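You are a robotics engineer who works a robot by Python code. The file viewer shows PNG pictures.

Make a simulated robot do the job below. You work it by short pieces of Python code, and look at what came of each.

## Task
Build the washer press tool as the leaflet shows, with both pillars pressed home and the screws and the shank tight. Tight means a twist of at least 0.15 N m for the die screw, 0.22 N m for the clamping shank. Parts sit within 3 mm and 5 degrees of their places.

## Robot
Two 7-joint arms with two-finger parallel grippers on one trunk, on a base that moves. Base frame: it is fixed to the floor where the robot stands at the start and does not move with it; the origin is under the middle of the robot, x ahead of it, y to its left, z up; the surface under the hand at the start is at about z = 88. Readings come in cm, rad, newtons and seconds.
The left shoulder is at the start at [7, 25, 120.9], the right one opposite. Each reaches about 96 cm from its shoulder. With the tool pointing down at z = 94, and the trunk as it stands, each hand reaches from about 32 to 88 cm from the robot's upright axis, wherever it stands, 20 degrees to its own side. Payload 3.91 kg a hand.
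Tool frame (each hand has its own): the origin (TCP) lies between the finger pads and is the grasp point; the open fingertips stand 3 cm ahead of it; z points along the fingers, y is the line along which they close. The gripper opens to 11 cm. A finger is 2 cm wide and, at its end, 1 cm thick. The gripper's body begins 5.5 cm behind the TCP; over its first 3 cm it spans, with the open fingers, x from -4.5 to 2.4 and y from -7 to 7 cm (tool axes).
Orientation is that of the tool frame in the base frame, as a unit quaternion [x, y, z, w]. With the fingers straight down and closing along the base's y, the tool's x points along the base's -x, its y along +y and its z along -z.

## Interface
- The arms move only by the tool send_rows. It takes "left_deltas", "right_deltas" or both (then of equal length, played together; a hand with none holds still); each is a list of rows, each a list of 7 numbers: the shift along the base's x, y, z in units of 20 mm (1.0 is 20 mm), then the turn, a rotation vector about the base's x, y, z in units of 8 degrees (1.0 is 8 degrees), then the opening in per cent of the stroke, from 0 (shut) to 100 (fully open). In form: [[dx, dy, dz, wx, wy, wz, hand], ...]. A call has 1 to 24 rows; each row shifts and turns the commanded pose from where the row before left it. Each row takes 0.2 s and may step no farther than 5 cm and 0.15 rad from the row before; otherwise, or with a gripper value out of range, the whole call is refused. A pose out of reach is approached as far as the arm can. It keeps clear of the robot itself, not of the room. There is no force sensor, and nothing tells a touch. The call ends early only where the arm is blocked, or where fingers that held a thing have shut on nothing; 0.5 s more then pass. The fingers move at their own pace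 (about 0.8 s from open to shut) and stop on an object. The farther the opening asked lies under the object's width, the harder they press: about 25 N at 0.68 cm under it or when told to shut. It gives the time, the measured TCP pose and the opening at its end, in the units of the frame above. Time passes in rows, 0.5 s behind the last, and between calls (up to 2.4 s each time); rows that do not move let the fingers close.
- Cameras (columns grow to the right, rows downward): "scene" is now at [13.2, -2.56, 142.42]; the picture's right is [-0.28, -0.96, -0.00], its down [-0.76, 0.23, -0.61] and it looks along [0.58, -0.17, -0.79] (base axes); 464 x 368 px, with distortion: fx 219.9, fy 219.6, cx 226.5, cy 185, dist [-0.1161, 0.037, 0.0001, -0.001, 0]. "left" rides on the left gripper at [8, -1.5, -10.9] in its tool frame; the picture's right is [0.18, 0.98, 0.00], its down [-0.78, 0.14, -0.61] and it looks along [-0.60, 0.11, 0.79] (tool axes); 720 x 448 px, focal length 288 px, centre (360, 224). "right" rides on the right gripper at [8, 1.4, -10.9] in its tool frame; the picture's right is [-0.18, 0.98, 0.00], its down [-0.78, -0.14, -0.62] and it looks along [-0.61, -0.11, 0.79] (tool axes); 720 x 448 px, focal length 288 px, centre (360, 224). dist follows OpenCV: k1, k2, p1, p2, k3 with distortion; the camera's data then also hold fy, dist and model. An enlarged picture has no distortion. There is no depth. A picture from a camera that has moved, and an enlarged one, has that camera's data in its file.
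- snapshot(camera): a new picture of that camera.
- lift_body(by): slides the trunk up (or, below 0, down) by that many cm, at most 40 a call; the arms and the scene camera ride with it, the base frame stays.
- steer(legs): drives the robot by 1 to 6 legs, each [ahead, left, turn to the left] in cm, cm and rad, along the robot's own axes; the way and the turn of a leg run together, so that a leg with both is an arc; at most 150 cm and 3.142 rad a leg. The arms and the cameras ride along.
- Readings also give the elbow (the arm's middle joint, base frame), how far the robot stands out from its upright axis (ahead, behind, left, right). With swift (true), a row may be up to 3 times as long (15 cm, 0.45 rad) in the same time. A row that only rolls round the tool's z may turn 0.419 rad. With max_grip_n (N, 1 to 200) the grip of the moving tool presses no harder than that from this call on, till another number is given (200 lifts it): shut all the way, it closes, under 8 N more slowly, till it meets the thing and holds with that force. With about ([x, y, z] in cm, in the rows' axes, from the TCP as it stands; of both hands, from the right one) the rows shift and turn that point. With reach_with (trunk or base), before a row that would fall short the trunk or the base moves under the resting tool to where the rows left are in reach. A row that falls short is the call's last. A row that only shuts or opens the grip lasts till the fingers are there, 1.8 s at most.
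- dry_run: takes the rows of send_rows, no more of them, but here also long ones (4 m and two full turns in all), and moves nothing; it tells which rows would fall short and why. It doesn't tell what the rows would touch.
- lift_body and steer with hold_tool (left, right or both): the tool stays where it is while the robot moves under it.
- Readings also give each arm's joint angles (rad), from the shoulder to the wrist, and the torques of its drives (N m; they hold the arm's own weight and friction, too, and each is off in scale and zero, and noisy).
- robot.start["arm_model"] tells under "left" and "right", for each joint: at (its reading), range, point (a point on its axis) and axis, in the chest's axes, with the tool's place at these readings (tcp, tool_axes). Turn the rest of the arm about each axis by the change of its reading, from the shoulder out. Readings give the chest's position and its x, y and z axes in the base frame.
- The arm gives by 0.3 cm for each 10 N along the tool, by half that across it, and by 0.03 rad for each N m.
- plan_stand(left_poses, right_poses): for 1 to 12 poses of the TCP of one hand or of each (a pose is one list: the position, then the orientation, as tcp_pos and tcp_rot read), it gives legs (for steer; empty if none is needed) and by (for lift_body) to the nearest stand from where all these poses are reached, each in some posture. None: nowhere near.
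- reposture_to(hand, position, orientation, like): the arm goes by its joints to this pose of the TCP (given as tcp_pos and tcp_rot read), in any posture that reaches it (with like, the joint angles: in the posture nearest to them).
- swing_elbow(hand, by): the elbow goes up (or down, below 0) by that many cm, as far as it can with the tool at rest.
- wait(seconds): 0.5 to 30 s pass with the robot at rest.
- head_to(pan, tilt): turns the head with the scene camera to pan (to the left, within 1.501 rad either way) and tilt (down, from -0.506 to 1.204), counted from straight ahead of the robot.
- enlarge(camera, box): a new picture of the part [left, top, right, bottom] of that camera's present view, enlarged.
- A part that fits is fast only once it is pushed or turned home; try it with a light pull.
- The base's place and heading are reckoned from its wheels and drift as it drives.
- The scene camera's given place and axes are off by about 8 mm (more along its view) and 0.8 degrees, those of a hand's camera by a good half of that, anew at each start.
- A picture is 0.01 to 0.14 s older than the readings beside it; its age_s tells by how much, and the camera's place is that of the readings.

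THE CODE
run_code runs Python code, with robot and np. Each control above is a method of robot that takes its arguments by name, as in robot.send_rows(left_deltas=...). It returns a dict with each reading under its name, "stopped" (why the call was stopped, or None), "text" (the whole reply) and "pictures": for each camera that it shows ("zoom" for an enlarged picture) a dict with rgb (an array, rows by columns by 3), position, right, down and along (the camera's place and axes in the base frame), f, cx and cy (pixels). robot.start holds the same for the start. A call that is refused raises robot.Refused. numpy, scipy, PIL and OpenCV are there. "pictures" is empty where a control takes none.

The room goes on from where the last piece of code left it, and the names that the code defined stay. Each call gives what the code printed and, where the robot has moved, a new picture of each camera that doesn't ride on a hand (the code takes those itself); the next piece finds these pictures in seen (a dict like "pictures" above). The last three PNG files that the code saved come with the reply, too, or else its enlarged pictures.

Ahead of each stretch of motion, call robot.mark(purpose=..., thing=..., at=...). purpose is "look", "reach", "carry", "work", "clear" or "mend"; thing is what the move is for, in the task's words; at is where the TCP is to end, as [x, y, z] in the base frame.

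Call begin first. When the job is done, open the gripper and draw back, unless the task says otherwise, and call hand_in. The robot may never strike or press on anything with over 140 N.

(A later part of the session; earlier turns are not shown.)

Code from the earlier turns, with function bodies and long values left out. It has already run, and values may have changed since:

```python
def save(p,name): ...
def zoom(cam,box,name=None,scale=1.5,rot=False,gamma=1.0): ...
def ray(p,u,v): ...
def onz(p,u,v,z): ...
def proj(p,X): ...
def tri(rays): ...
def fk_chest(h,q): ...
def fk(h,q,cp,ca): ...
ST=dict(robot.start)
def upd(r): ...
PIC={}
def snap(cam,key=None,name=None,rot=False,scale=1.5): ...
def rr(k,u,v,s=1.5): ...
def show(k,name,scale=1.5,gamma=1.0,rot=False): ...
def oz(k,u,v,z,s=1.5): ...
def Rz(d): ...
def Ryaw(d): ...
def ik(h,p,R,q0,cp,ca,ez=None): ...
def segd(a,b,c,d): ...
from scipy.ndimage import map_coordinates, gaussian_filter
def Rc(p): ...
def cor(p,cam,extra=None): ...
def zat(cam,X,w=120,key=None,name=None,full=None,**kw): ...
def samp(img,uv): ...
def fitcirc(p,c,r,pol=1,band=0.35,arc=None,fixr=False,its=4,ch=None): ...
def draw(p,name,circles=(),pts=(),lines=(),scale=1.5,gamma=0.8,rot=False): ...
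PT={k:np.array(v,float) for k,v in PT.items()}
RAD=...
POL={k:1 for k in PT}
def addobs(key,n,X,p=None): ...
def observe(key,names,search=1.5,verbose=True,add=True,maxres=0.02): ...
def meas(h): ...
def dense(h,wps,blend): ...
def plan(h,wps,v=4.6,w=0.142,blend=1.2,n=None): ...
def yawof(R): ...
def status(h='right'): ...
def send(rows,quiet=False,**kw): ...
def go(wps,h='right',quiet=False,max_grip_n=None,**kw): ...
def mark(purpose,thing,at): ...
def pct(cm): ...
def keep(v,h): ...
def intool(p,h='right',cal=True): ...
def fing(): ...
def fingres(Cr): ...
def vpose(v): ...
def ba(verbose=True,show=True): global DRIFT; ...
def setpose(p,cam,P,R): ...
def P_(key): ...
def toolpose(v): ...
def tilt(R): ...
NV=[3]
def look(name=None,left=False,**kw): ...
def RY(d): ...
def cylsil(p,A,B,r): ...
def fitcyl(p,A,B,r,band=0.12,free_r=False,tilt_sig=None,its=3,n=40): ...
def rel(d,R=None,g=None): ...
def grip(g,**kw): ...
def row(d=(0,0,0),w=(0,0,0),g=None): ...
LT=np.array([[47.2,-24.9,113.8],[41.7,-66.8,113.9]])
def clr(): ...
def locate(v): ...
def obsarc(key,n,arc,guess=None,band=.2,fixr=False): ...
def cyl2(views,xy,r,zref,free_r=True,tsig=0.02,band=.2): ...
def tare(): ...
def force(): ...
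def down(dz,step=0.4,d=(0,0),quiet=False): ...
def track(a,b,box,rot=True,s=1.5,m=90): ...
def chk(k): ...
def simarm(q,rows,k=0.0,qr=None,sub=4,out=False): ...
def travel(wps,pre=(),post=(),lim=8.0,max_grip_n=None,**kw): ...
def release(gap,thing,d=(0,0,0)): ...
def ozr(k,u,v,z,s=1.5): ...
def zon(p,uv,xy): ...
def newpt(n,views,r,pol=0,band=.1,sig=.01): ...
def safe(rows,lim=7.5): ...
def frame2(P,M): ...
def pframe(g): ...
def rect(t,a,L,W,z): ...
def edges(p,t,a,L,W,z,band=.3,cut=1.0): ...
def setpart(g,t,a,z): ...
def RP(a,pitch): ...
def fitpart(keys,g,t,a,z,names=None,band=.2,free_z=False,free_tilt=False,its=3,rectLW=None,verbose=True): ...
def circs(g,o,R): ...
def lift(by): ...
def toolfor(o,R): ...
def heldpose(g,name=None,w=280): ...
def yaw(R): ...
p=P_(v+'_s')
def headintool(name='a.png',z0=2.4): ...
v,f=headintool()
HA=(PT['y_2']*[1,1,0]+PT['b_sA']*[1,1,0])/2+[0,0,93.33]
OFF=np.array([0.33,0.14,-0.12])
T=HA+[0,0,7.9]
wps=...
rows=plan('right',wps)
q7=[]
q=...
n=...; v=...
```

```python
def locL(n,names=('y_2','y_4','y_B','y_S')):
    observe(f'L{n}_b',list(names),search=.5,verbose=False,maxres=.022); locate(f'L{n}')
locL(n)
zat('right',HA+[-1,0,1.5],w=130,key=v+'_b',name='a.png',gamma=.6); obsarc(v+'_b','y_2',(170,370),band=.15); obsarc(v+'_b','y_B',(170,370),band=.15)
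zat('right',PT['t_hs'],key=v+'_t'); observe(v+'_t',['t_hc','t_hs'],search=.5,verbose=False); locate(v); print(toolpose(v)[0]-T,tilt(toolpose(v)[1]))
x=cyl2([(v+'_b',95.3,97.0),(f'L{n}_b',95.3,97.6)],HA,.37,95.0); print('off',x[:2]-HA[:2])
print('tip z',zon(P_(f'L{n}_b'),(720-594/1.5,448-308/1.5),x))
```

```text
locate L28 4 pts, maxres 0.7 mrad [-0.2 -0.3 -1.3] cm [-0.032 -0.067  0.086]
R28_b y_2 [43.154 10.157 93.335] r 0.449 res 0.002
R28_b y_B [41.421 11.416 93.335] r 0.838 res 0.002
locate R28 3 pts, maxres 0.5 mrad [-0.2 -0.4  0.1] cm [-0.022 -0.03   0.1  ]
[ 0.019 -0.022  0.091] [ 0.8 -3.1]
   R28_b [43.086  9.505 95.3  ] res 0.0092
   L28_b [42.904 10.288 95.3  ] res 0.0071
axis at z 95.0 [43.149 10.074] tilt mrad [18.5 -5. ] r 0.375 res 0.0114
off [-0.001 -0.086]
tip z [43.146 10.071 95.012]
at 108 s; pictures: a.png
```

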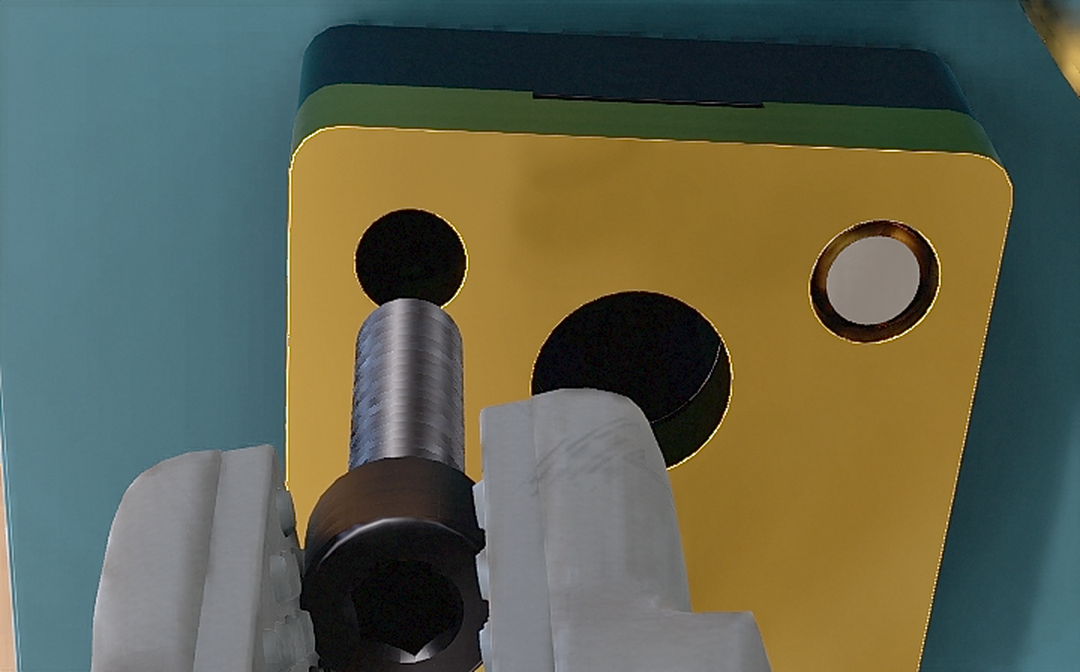

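```python
Pt,Rt=toolpose(v); TIP=Rt.T@(np.array([*x[:2],95.01])-Pt); print(TIP)
def relook(arcs=(),tops=('t_hc','t_hs'),left=False):
    v=look(left=left)
    for nme,arc in arcs:
        zat('right',PT[nme],key=v+'_'+nme.replace('_','')); p=P_(v+'_'+nme.replace('_','')); f=fitcirc(p,PT[nme],RAD[nme],POL[nme],band=.2,arc=arc)
        if f and f['res']<.012 and abs(f['r']-RAD[nme])<.04: addobs(v+'_'+nme.replace('_',''),nme,f['c'],p)
    if tops: zat('right',np.mean([PT[t] for t in tops],0),key=v+'_t'); observe(v+'_t',list(tops),search=.5,verbose=False)
    locate(v); return v
send({'right':[row((-0.01,0.07,-0.7)),row((0,0,-0.5)),row((0,0,-0.3))]}); tare()
v=relook([('y_B',(170,340))]); Pt,Rt=toolpose(v); e=HA-(Pt+Rt@TIP); print(e)
if np.linalg.norm(e[:2])<0.09:
    send({'right':[row((*(e[:2]*.6),-0.2))]+[row((0,0,-0.25))]*3}); force()
    v=relook(left=True); Pt,Rt=toolpose(v); print(HA-(Pt+Rt@TIP))
zat('left',HA+[-.8,1.5,1.5],name='b.png',rot=True);
```

```text
[0.042 0.028 6.312]
right t 109.4 pos [42.97 10.16 99.66] err [-0.5  -0.21  0.05] rot err mrad [-2.8 -0.1 -3.8] yaw 94.8 gap 1.13
  q [ 1.211  0.473 -1.915  1.951 -2.084  1.251 -2.691] elbow [ 59.01 -20.74 131.77] chest z 144.79 tq [13.85  2.3   8.12  7.6  -0.11  0.16 -0.05]
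locate R29 3 pts, maxres 0.3 mrad [-0.1 -0.2  0.1] cm [0.014 0.004 0.056]
[ 0.089  0.049 -0.102]
at 109 s; pictures: scene, b.png
```

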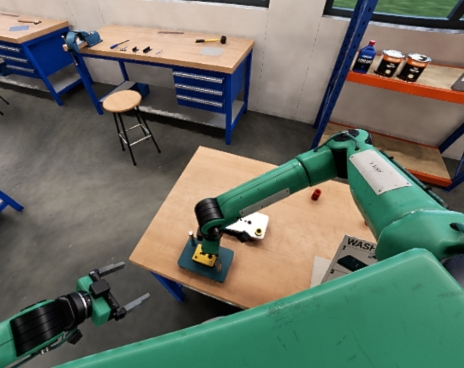

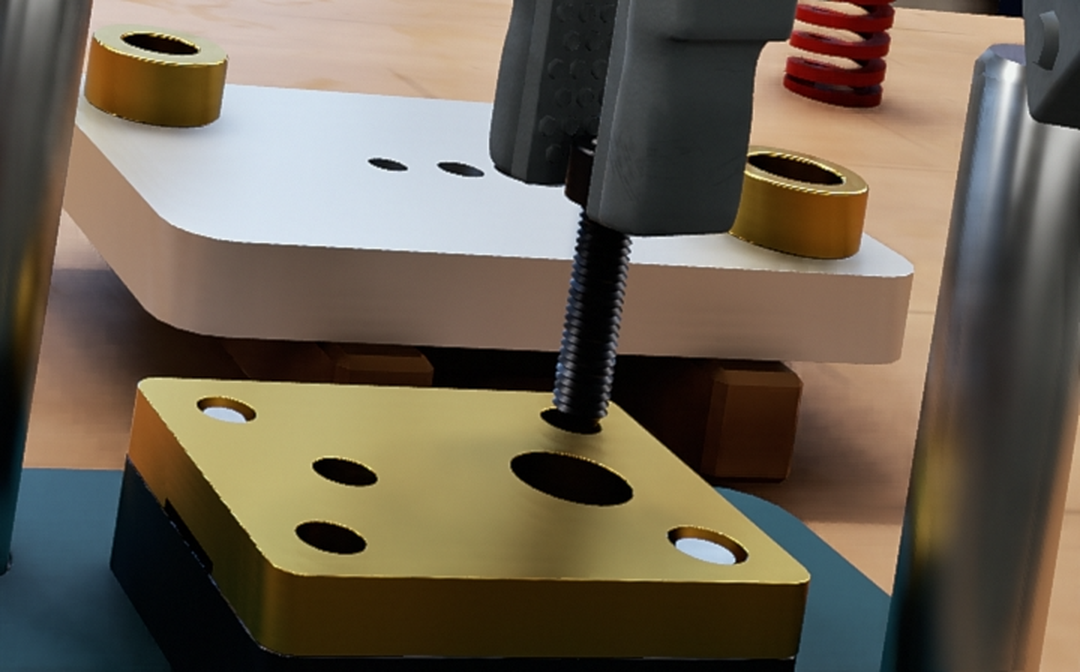

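```python
send({'right':[row((0.07,0.045,-0.05))]+[row((0,0,-0.25))]*4}); force()
v=relook(); Pt,Rt=toolpose(v); e=HA-(Pt+Rt@TIP); print(e)
if e[2]>0.8:
    down(2.62-e[2],0.35); v=relook(left=True); Pt,Rt=toolpose(v); e=HA-(Pt+Rt@TIP); print(e)
    zat('right',Pt-[0,0,3],key=v+'_h',name='a.png',gamma=.6)
zat('left',HA+[-.8,1.5,1.0],name='b.png',rot=True);
```

```text
right t 110.7 pos [43.05 10.27 98.6 ] err [-0.49  -0.145  0.04 ] rot err mrad [-2.8 -0.1 -3.8] yaw 94.8 gap 1.13
  q [ 1.199  0.469 -1.923  1.932 -2.096  1.237 -2.698] elbow [ 58.63 -20.7  130.79] chest z 144.79 tq [13.67  1.86  8.14  7.39 -0.15  0.24  0.03]
  force on tool N [-0.1 -0.4  0.6] dtq7 0.08
locate R30 2 pts, maxres 0.3 mrad [-0.5 -0.6 -0.2] cm [ 0.066 -0.105  0.111]
[-0.039  0.033  0.901]
right t 112.3 pos [43.13 10.28 96.8 ] err [-0.41  -0.135 -0.041] rot err mrad [-4.3  1.2 -1. ] yaw 94.9 gap 1.13
  q [ 1.173  0.459 -1.936  1.895 -2.115  1.213 -2.707] elbow [ 58.62 -20.56 130.11] chest z 144.79 tq [15.05  2.81  8.85  6.89 -0.67  0.36  0.06]
  force on tool N [-2.3 -0.6 -0.8] dtq7 0.11
locate R31 1 pts, maxres 0.0 mrad [-0.1 -0.3 -0.1] cm [ 0.054 -0.035  0.053]
[-0.041  0.011  2.723]
at 112 s; pictures: scene, a.png, b.png
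```

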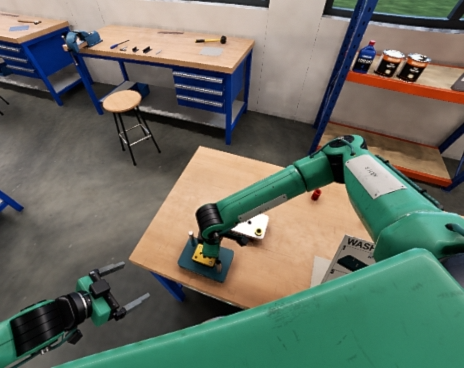

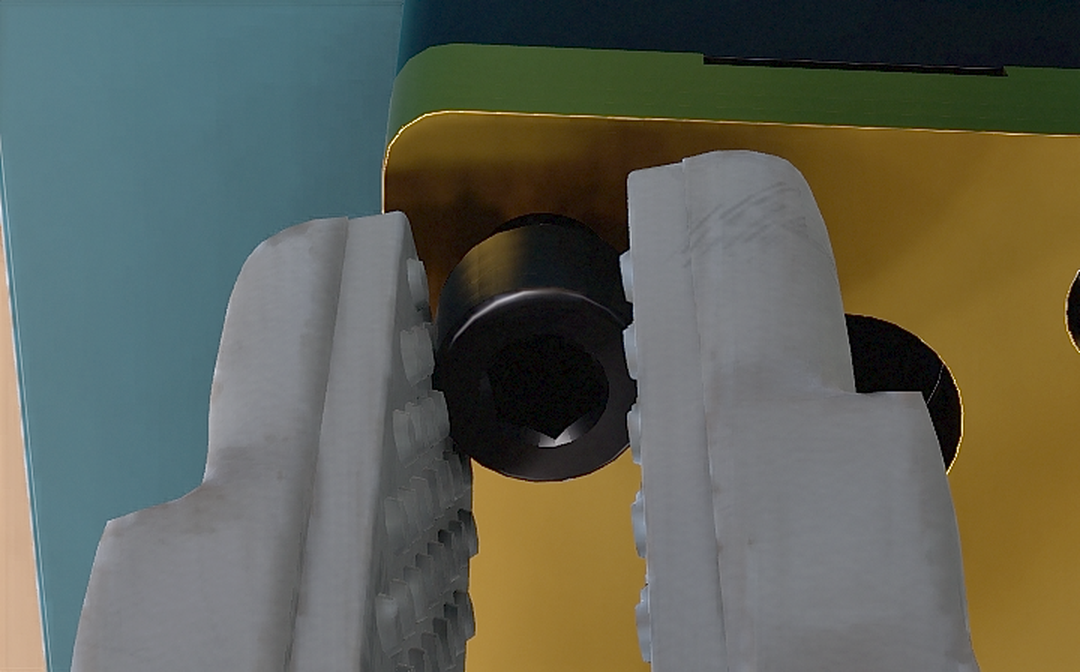

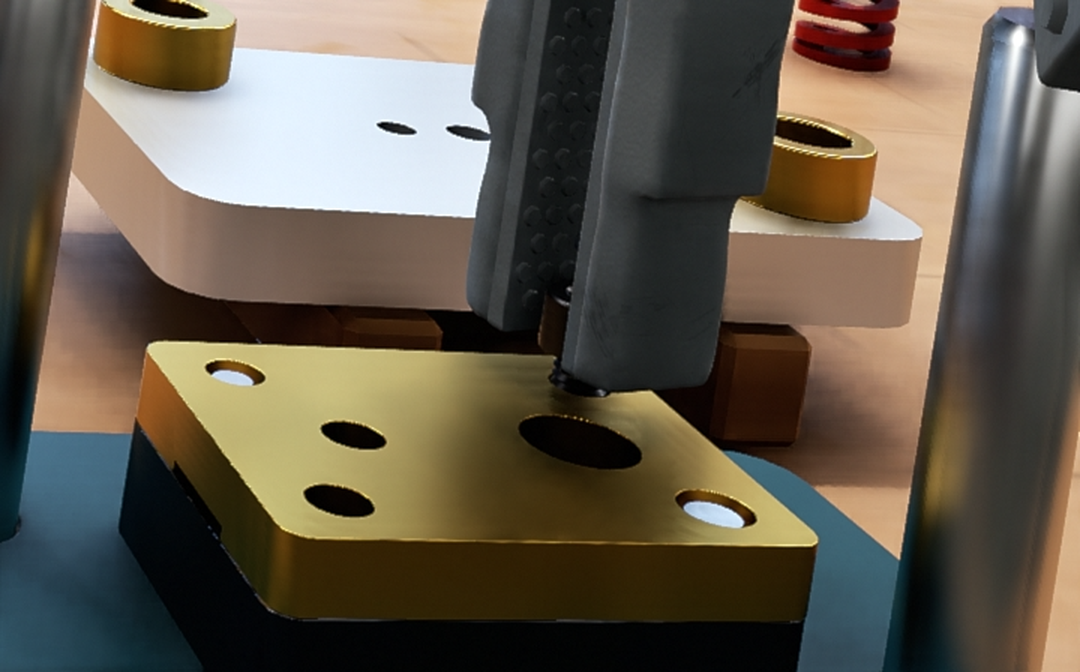

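```python
def zfix(cam,box,key,name=None,**kw): PIC[key]=zoom(cam,box,name,**kw); return PIC[key]
u=proj(P_(f'L{NV[0]}'),HA+[-.8,1.5,.8]); BOXL=[int(u[0])-60,int(u[1])-37,int(u[0])+60,int(u[1])+38]
u=proj(intool(PIC[v]),np.array([0,0,3.])); BOXR=[int(u[0])-60,int(u[1])-37,int(u[0])+60,int(u[1])+38]
zfix('left',BOXL,'La_');zfix('right',BOXR,'Ra_')
mark('work','die screw',HA+[0,0,3.2])
down(0.25,0.125)
zfix('left',BOXL,'Lb_','b.png',rot=True,gamma=.6);zfix('right',BOXR,'Rb_','a.png',gamma=.6)
print('finger',(track('La_','Lb_',(560,300,730,380))-track('La_','Lb_',(280,380,420,520)))/72,'head in hand',track('Ra_','Rb_',(450,240,610,480),rot=False)/85)
```

```text
right t 112.9 pos [43.13 10.28 96.8 ] err [-0.41  -0.135  0.209] rot err mrad [-4.2 -1.6 -1. ] yaw 94.9 gap 1.13
  q [ 1.173  0.457 -1.936  1.894 -2.115  1.213 -2.709] elbow [ 58.62 -20.56 130.11] chest z 144.96 tq [13.29  2.37  7.6   4.54 -0.77  0.06 -0.08]
  force on tool N [-3.4 -3.5  7.8] dtq7 -0.03
finger [0.006 0.003] head in hand [-0.    -0.001]
at 113 s; pictures: scene, b.png, a.png
```

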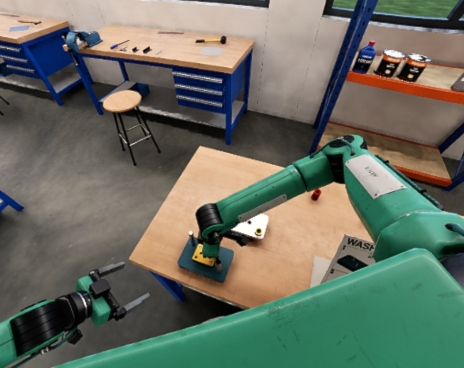

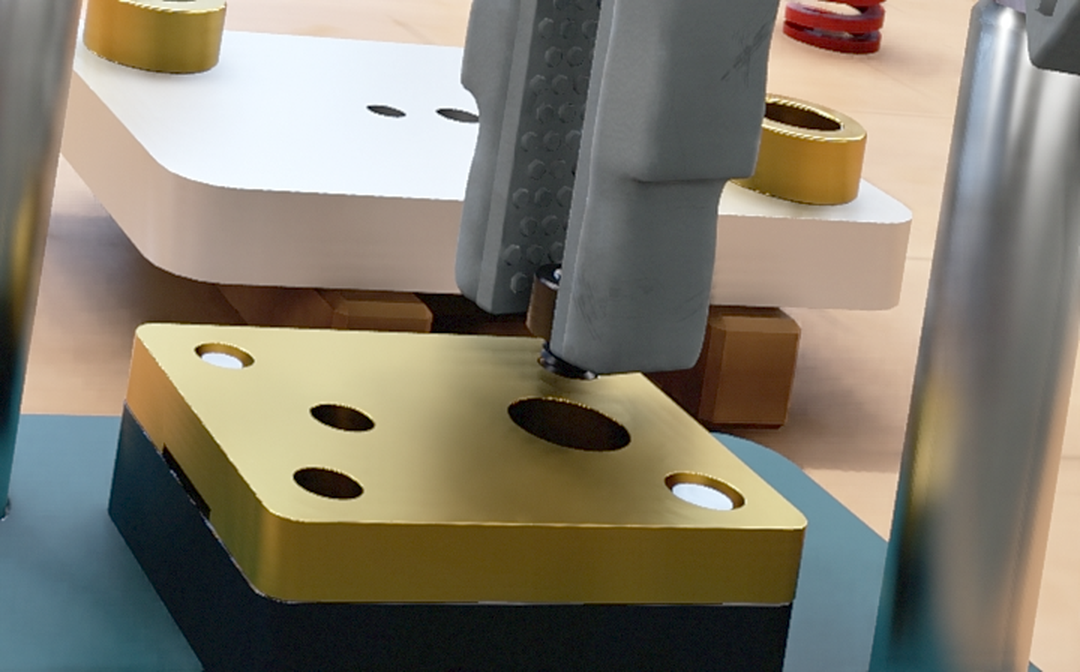

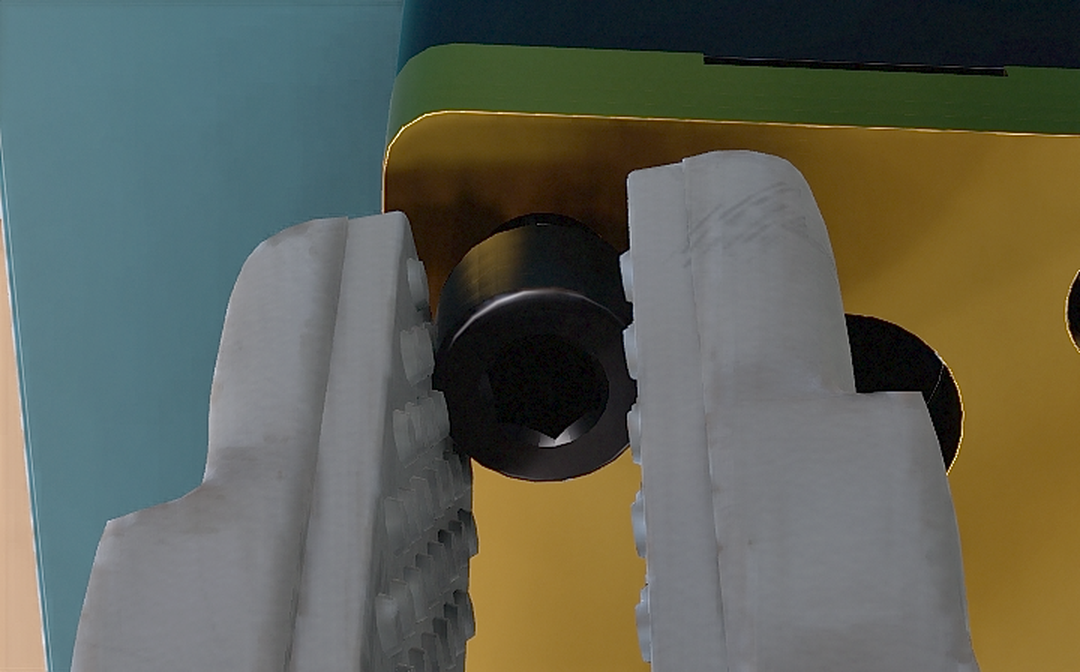

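```python
def rollrows(a,step=0.41,g=None,dz=0):
    n=1
    def wt(n): i=np.arange(n); return np.minimum(1,np.minimum(i+1,n-i)*0.55)
    while wt(n).sum()*step<abs(a): n+=1
    w=wt(n)/wt(n).sum(); return [row((0,0,-dz*k),(0,0,a*k),g) for k in w]
def q7(): return ST['right_joint angles'][6]
rows=rollrows(-5.6); safe(np.array(rows))
send({'right':rows}); force()
v=look(left=True); print(toolpose(v)[0]-HA)
zfix('left',BOXL,'Lb_','b.png',rot=True,gamma=.6);zfix('right',BOXR,'Rb_','a.png',gamma=.6);
```

```text
rows 15 pred q [ 0.195  0.222 -0.744  1.896 -2.836  1.877  2.102] elbow [ 33. -24. 107.] [ 36. -25. 108.] min clearance 1.1 end [15.9 15.4] [12.9 12.5]
right t 116.3 pos [43.1  10.19 96.78] err [-0.44  -0.225  0.189] rot err mrad [-2.6 -1.1  5.5] yaw 134.5 gap 1.13
  q [ 0.464  0.421 -1.089  1.892 -2.532  1.719  2.414] elbow [ 43.57 -26.66 111.92] chest z 145.01 tq [ 9.37  3.01  6.26  9.04 -0.67 -0.06 -0.08]
  force on tool N [3.3 1.1 1.6] dtq7 -0.03
[-0.004 -0.006  3.457]
at 116 s; pictures: scene, b.png, a.png
```

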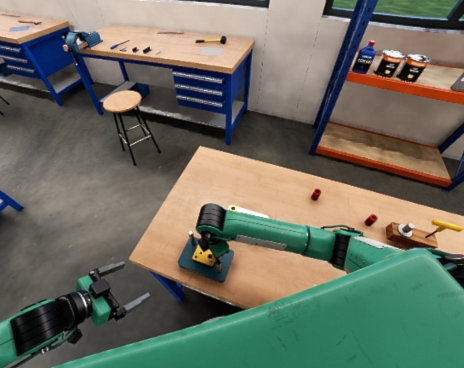

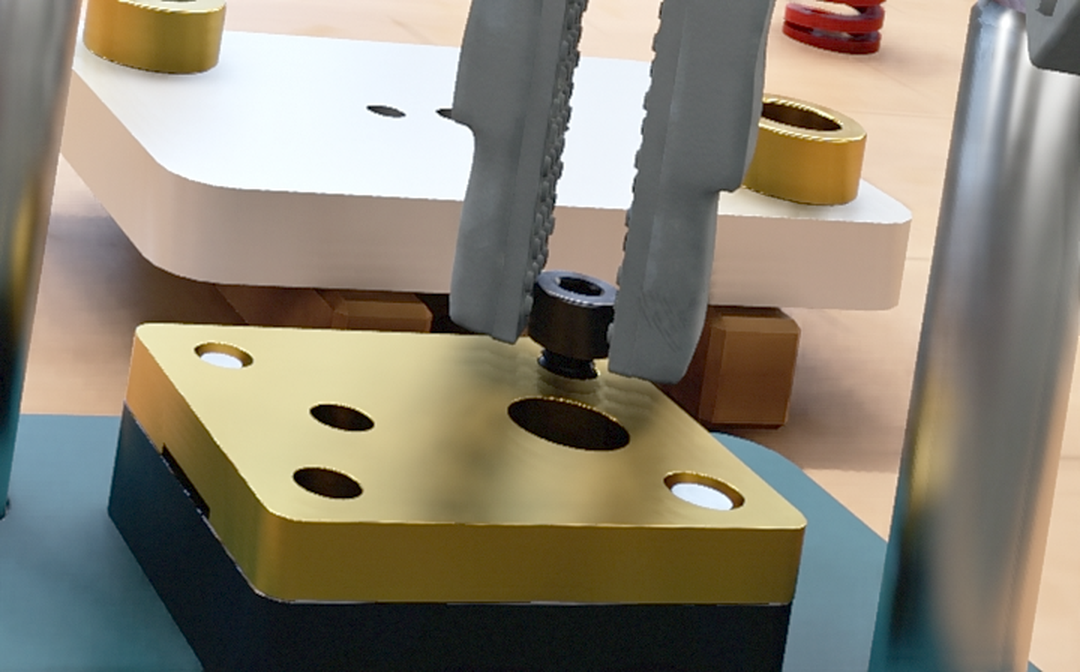

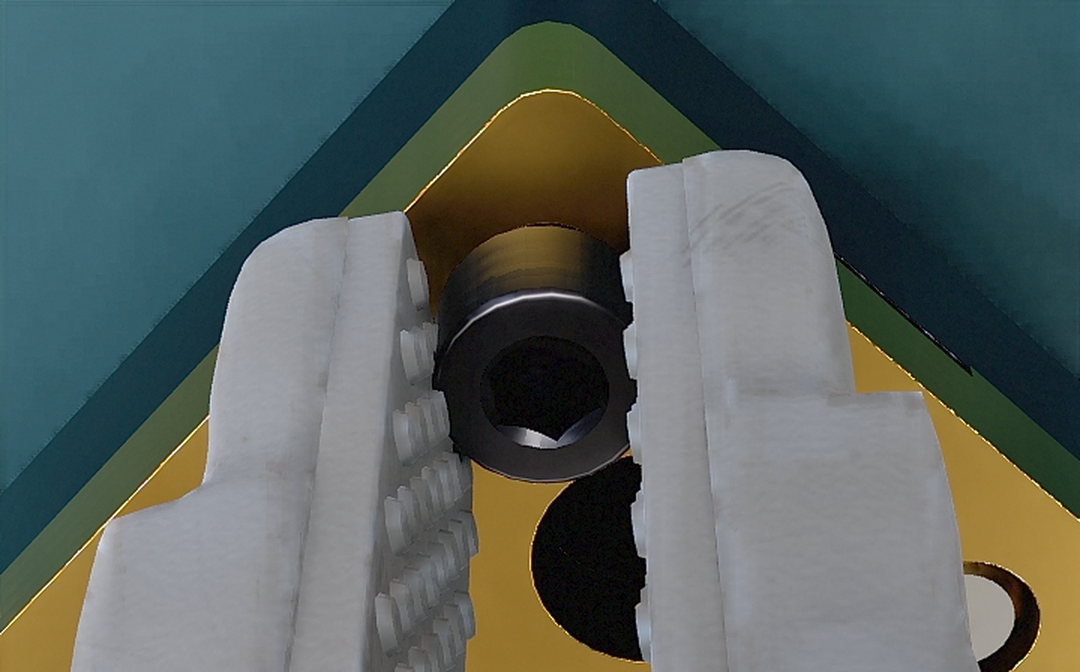

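```python
snap('left','Lq','a.png',rot=True); snap('right','Rq','b.png'); zoom('scene',[280,190,464,336],'c.png',scale=2);
```

```text
at 116 s; pictures: a.png, b.png, c.png
```

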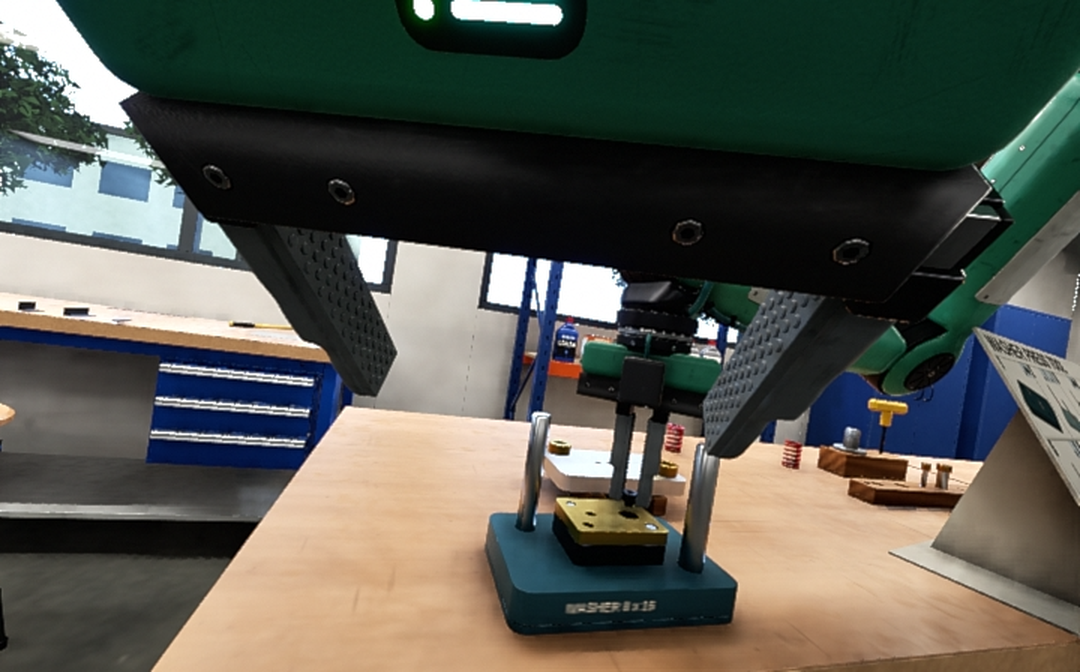

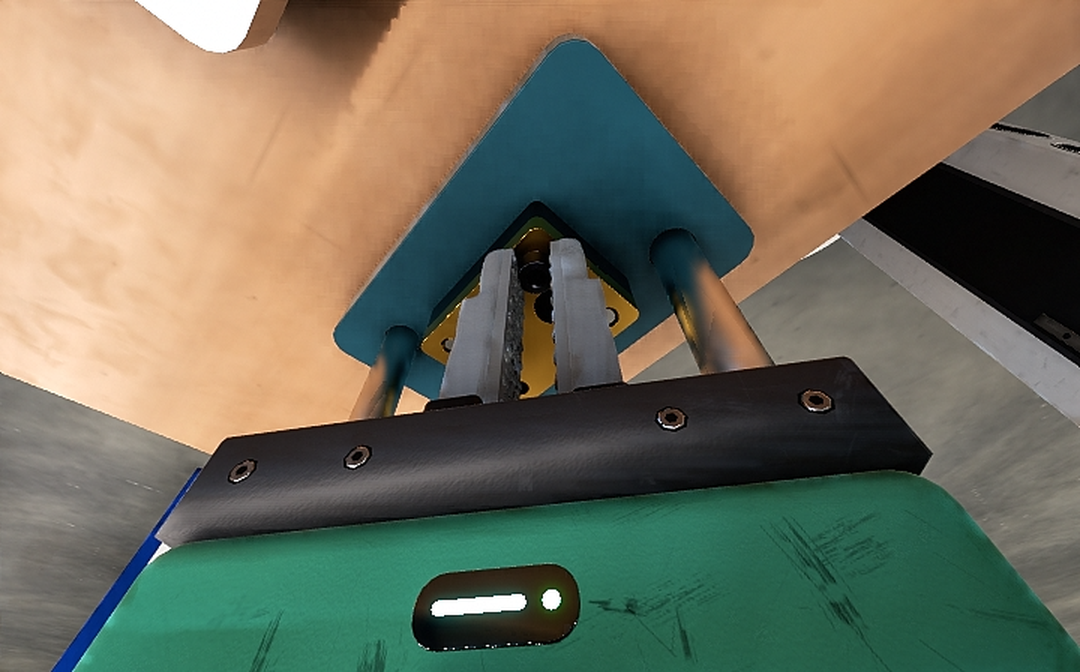

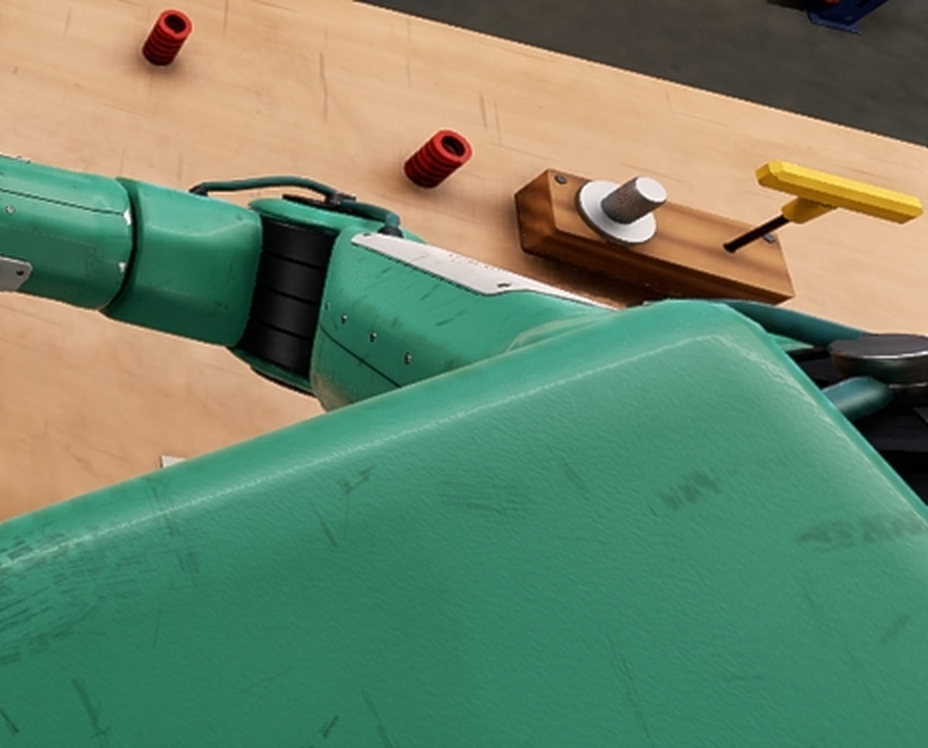

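```python
n=NV[0]; zat('left',(41.6,13.1,93),w=150,key=f'L{n}_b'); locL(n,('y_4','y_B','y_S'))
PIC[f'L{n}_leaf']=zoom('left',[0,0,180,112],'a.png',rot=True); PIC[f'L{n}_leaf2']=zoom('left',[0,160,150,253],'b.png',rot=True)
print('old foot back corner',ozr('L3',535,340.5,88.0,1),'front',ozr('L3',648,398,88.0,1))
print('new foot back corner',ozr(f'L{n}',890,552,88.0),'edge pt',ozr(f'L{n}',1078,632,88.0))
p=cor(zoom('scene',[280,250,358,312],'c.png',scale=2),'scene'); PIC['Sq_']=p
```

```text
locate L32 3 pts, maxres 0.3 mrad [-0.5 -0.6 -0.2] cm [ 0.029 -0.04   0.104]
old foot back corner [ 51.122 -26.069  88.   ] front [ 32.422 -23.697  88.   ]
new foot back corner [ 40.374 -25.823  88.   ] edge pt [ 26.668 -27.573  88.   ]
at 116 s; pictures: a.png, b.png, c.png
```

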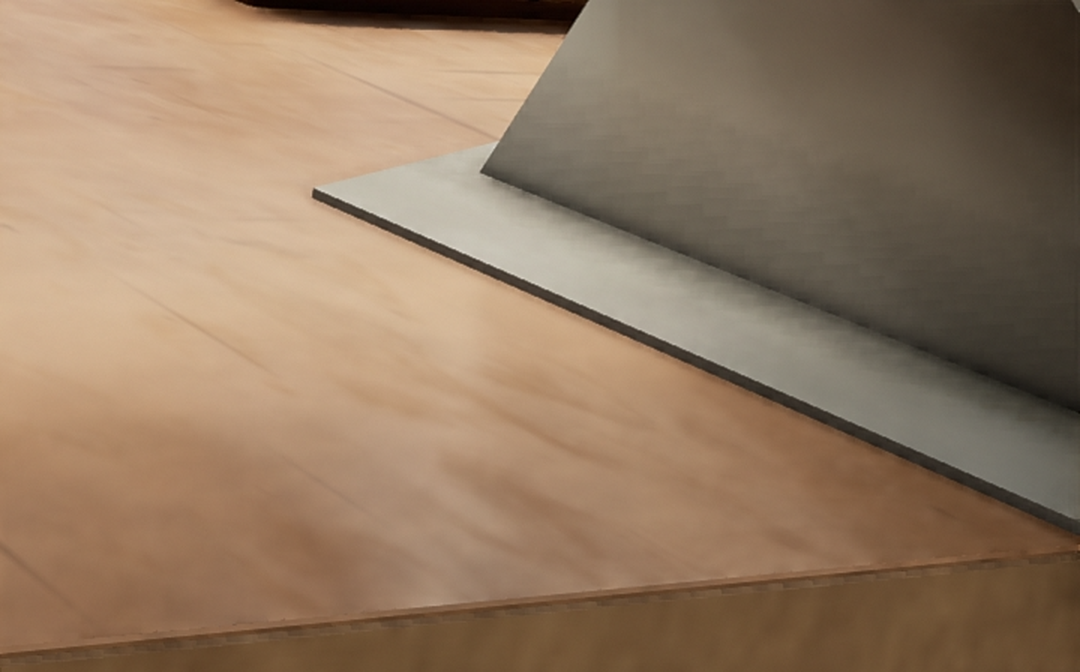

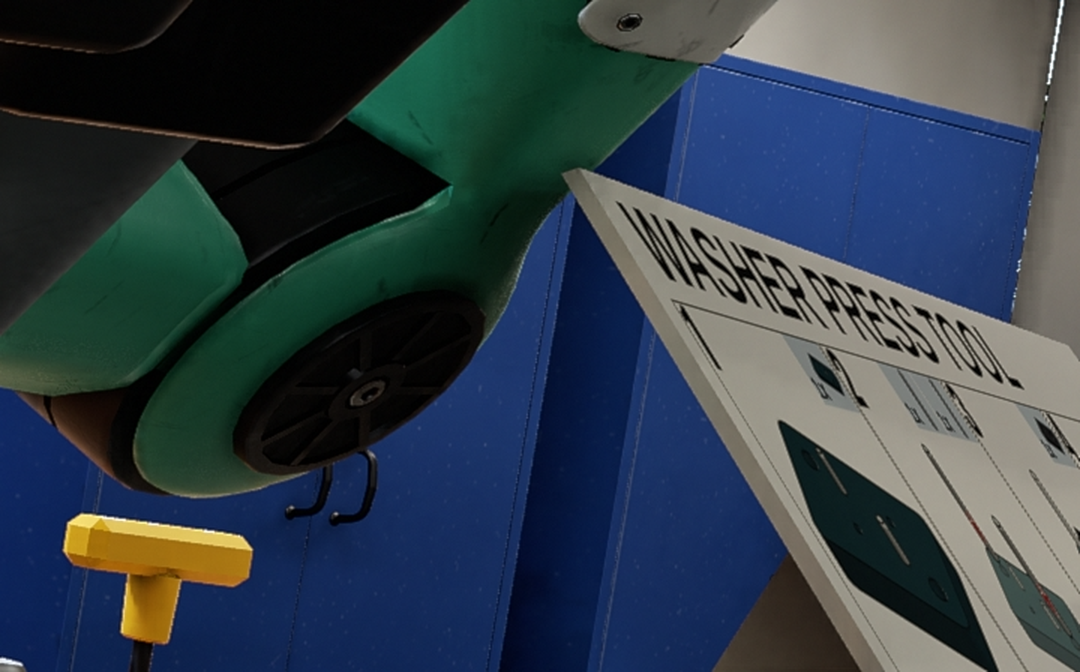

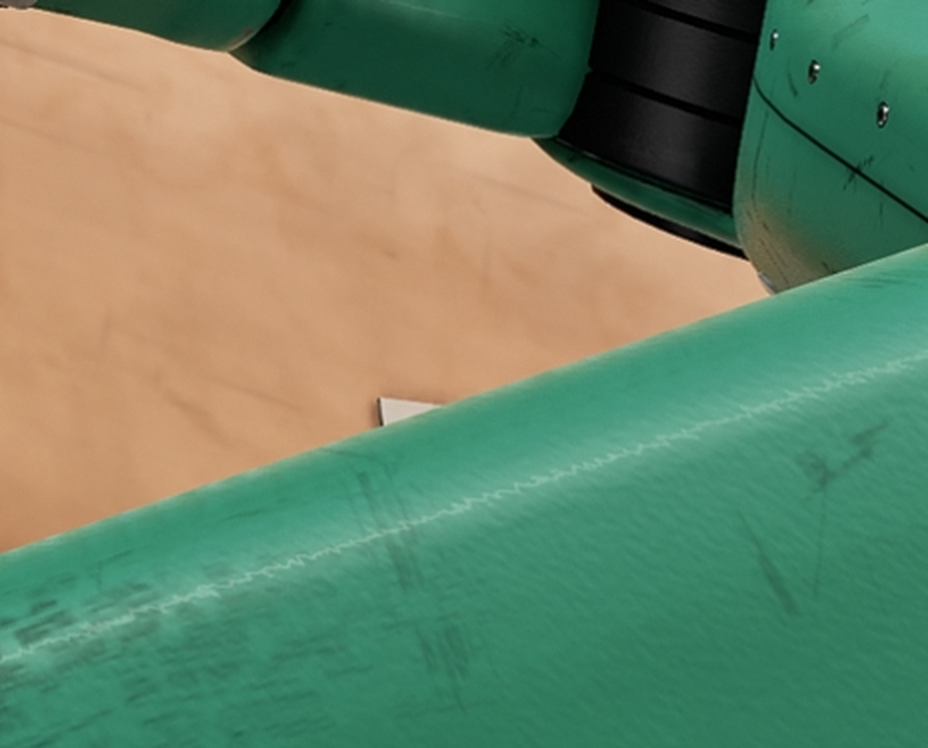

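```python
LT0=LT.copy()
c_new=ozr(f'L{n}_leaf',313,190,88.25); e_new=ozr(f'L{n}_leaf',1079,520,88.25); print(c_new,e_new,np.degrees(np.arctan2(*(c_new-e_new)[1::-1])),onz(PIC['Sq_'],379/2,398/2,88.25))
an=np.degrees(np.arctan2(*(c_new-e_new)[1::-1])); c_old=ozr('L3',535,340.3,88.25,1); print(c_old)
tl=ozr(f'L{n}_leaf2',575,170,113.9); print('top-left by height',tl)
cn=np.array([*c_new[:2],0]); co=np.array([50.3,-25.2,0])
LT=(LT0-co)@Rz(an+7.6).T+cn; print(LT,1.5*(np.array([720,448])-proj(P_(f'L{n}_leaf2'),LT)))
_send=send
def send(rows,quiet=False,lim=7.0,**kw):
    if 'right' in rows:
        lg=simarm(ST['right_joint angles'],np.asarray(rows['right']))[1]; m=lg[:,3:].min()
        assert m>lim or m>=min(clr()),('elbow check',m)
    return _send(rows,quiet=quiet,**kw)
print(clr())
rows=rollrows(5.6); q,lg=simarm(ST['right_joint angles'],rows); print(q); print(lg.round(1))
q2,lg=simarm(q,rollrows(-5.6)); print(q2,lg[-1])
```

```text
[ 40.148 -24.935  88.25 ] [ 26.315 -26.444  88.25 ] 6.2271732236739314 [ 40.196 -25.088  88.25 ]
[ 50.712 -25.405  88.25 ]
top-left by height [ 34.283 -20.9   113.9  ]
[[ 37.066 -25.385 113.8  ]
 [ 41.74  -67.385 113.9  ]] [[508.051 195.627]
 [966.675 355.764]]
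(np.float64(4.3), np.float64(6.3))
[ 1.376  0.359 -2.189  1.891 -2.019  1.006 -2.598]
[[ 44.7 -26.7 113.3   5.7   7.4]
 [ 46.9 -26.6 115.1   8.2   9.7]
 [ 48.8 -26.4 116.8  10.5  11.8]
 [ 50.6 -26.  118.6  12.6  13.9]
 [ 52.1 -25.5 120.4  14.5  15.8]
 [ 53.5 -24.8 122.1  16.3  17.5]
 [ 54.7 -24.1 123.8  18.   19.2]
 [ 55.8 -23.3 125.5  19.6  20.8]
 [ 56.7 -22.3 127.2  21.   22.3]
 [ 57.5 -21.3 128.9  22.5  23.8]
 [ 58.2 -20.2 130.6  23.8  25.1]
 [ 58.8 -19.  132.3  25.1  26.5]
 [ 59.2 -17.7 134.   26.3  27.7]
 [ 59.5 -16.3 135.8  27.5  28.9]
 [ 59.6 -15.5 136.7  28.1  29.5]]
[ 0.471  0.424 -1.098  1.892 -2.526  1.714  2.421] [ 43.545 -26.644 112.476   4.501   6.441]
at 116 s; pictures: none, as the robot has not moved
```

```python
o_,d_=ray(P_(f'L{n}_leaf2'),720-566/1.5,448-173/1.5); nn=Rz(an)[:,1]; TL=o_+d_*((c_new-o_)@nn)/(d_@nn); print(TL)
LT=np.array([TL,TL-nn*42.2]); print(LT,1.5*(np.array([720,448])-proj(P_(f'L{n}_leaf2'),LT)),clr())
mark('work','die screw',HA+[0,0,3.3])
send({'right':[row((0,0,0.1),g=pct(2.4)),row(g=pct(2.4))]+rollrows(5.6,g=pct(2.4))}); print(clr())
v=relook([('y_B',(170,340))],left=True); print(toolpose(v)[0]-HA)
zfix('left',BOXL,'Lb_','b.png',rot=True,gamma=.6);zfix('right',BOXR,'Rb_','a.png',gamma=.6); snap('left',None,'c.png',rot=True);
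```

```text
[ 36.143 -25.372 114.363]
[[ 36.143 -25.372 114.363]
 [ 40.721 -67.323 114.363]] [[ 566.     173.   ]
 [1015.247  345.686]] (np.float64(4.7), np.float64(7.3))
right t 120.1 pos [43.11 10.23 96.79] err [-0.43  -0.185  0.099] rot err mrad [2.8 0.1 4.7] yaw 95.3 gap 2.35
  q [ 1.377  0.36  -2.189  1.899 -2.03   1.007 -2.588] elbow [ 59.93 -15.85 136.44] chest z 144.83 tq [14.53  2.07  7.81  5.46  0.11  0.3   0.  ]
(np.float64(27.6), np.float64(29.7))
locate R33 1 pts, maxres 0.1 mrad [ 0.2 -0.4  0.2] cm [0.066 0.068 0.072]
[0.007 0.088 3.501]
at 120 s; pictures: scene, b.png, a.png, c.png
```

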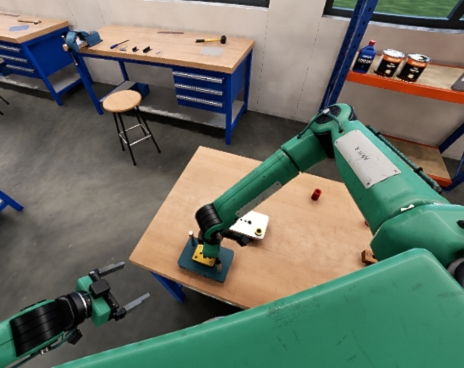

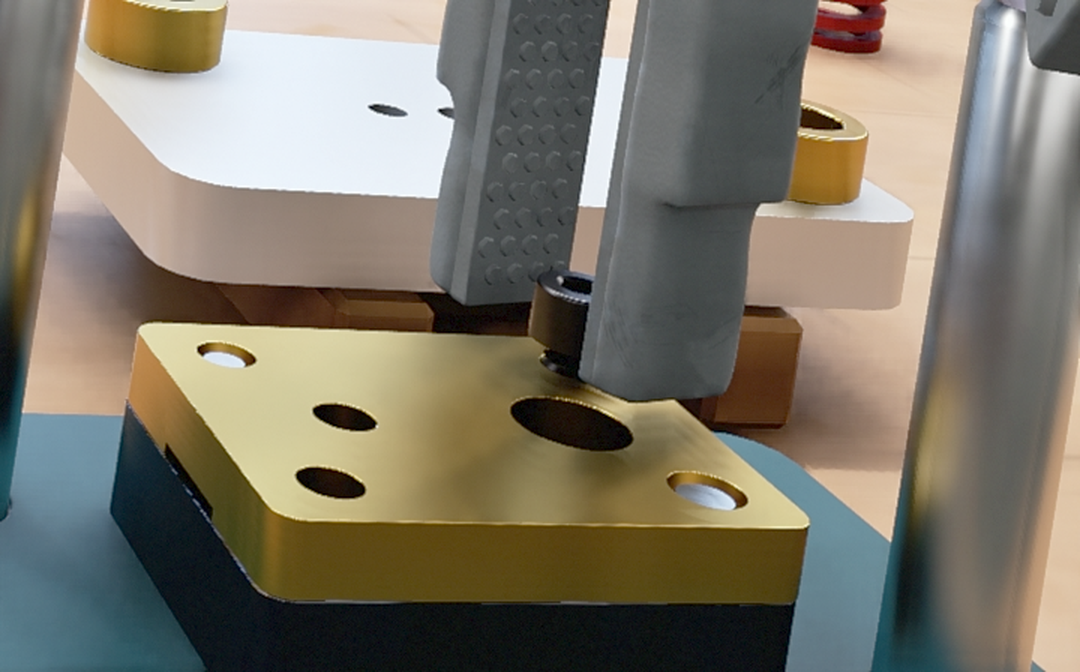

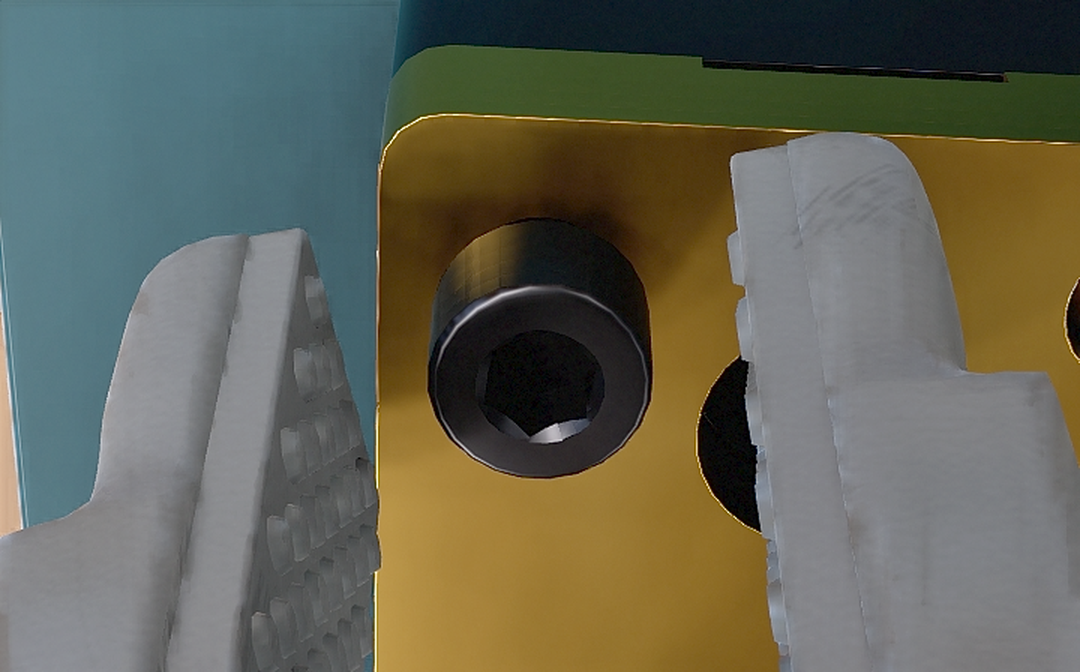

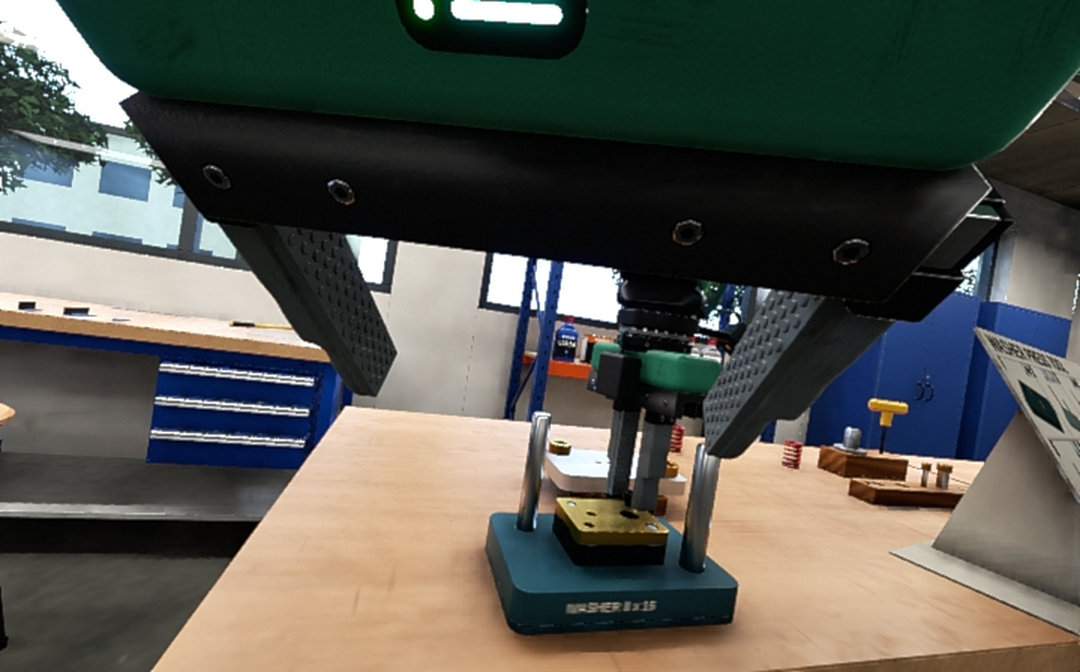

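```python
def headz(H,name=None,z0=None,rtop=.62):
    NV[0]+=1; n=NV[0]; snap('left',f'L{n}'); keep(f'L{n}','left'); k=f'L{n}_b'; zfix('left',BOXL,k)
    observe(k,[m for m in('y_2','y_4','y_B','y_S','y_1','y_3') if np.linalg.norm(PT[m][:2]-H[:2])>1 and m not in TAKEN and m not in('y_1','y_3')],search=.4,verbose=False,maxres=.022); observe(k,['w_B'],search=.1,verbose=False,add=False); locate(f'L{n}')
    p=P_(k); img=gaussian_filter(np.sqrt(p['rgb'].astype(float)+2),(.7,.7,0)); w=p['position']-H; a0=np.arctan2(w[1],w[0]); a=a0+np.pi+np.linspace(-.9,.9,25)
    zs=np.arange(.7,1.45,.004); X=H+.63*np.stack([np.cos(a),np.sin(a),0*a],1)[:,None]+zs[None,:,None]*[0,0,1]
    g=np.linalg.norm(np.gradient(samp(img,proj(p,X.reshape(-1,3))).reshape(25,len(zs),3),axis=1),axis=2).mean(0); z=zs[g.argmax()]
    print('head top over plate %.3f'%z)
    if name: draw(p,name,[(H+[0,0,z],.63)],gamma=.6,rot=True)
    return z
TAKEN=set()
def stroke(a,pitch=0.125,d=(0,0,0)):
    send({'right':([row(d)] if np.any(d) else [])+[row(g=0)]+rollrows(-a,g=0,dz=pitch*a/6.283)},lim=8.0); force(); print(clr())
def back(a,gap=2.4):
    send({'right':[row(g=pct(gap))]+rollrows(a,g=pct(gap))},quiet=True); tare()
tare(); stroke(4.9,d=(0,-0.03,0)); headz(HA,'b.png'); zfix('right',BOXR,'Rb_','a.png',gamma=.6);
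```

```text
right t 123.7 pos [43.11 10.17 96.75] err [-0.43  -0.215  0.156] rot err mrad [-1.7  6.1 -3.7] yaw 174.0 gap 1.18
  q [ 0.597  0.473 -1.25   1.894 -2.424  1.63   1.833] elbow [ 47.81 -26.83 114.91] chest z 144.93 tq [11.14  4.28  7.42  8.78 -1.15  0.42 -0.01]
  force on tool N [ 2.   3.7 -4.2] dtq7 -0.01
(np.float64(9.0), np.float64(11.1))
locate L34 3 pts, maxres 0.6 mrad [-0.2 -0.7 -0.5] cm [ 0.022 -0.036  0.118]
head top over plate 1.012
at 124 s; pictures: scene, b.png, a.png
```

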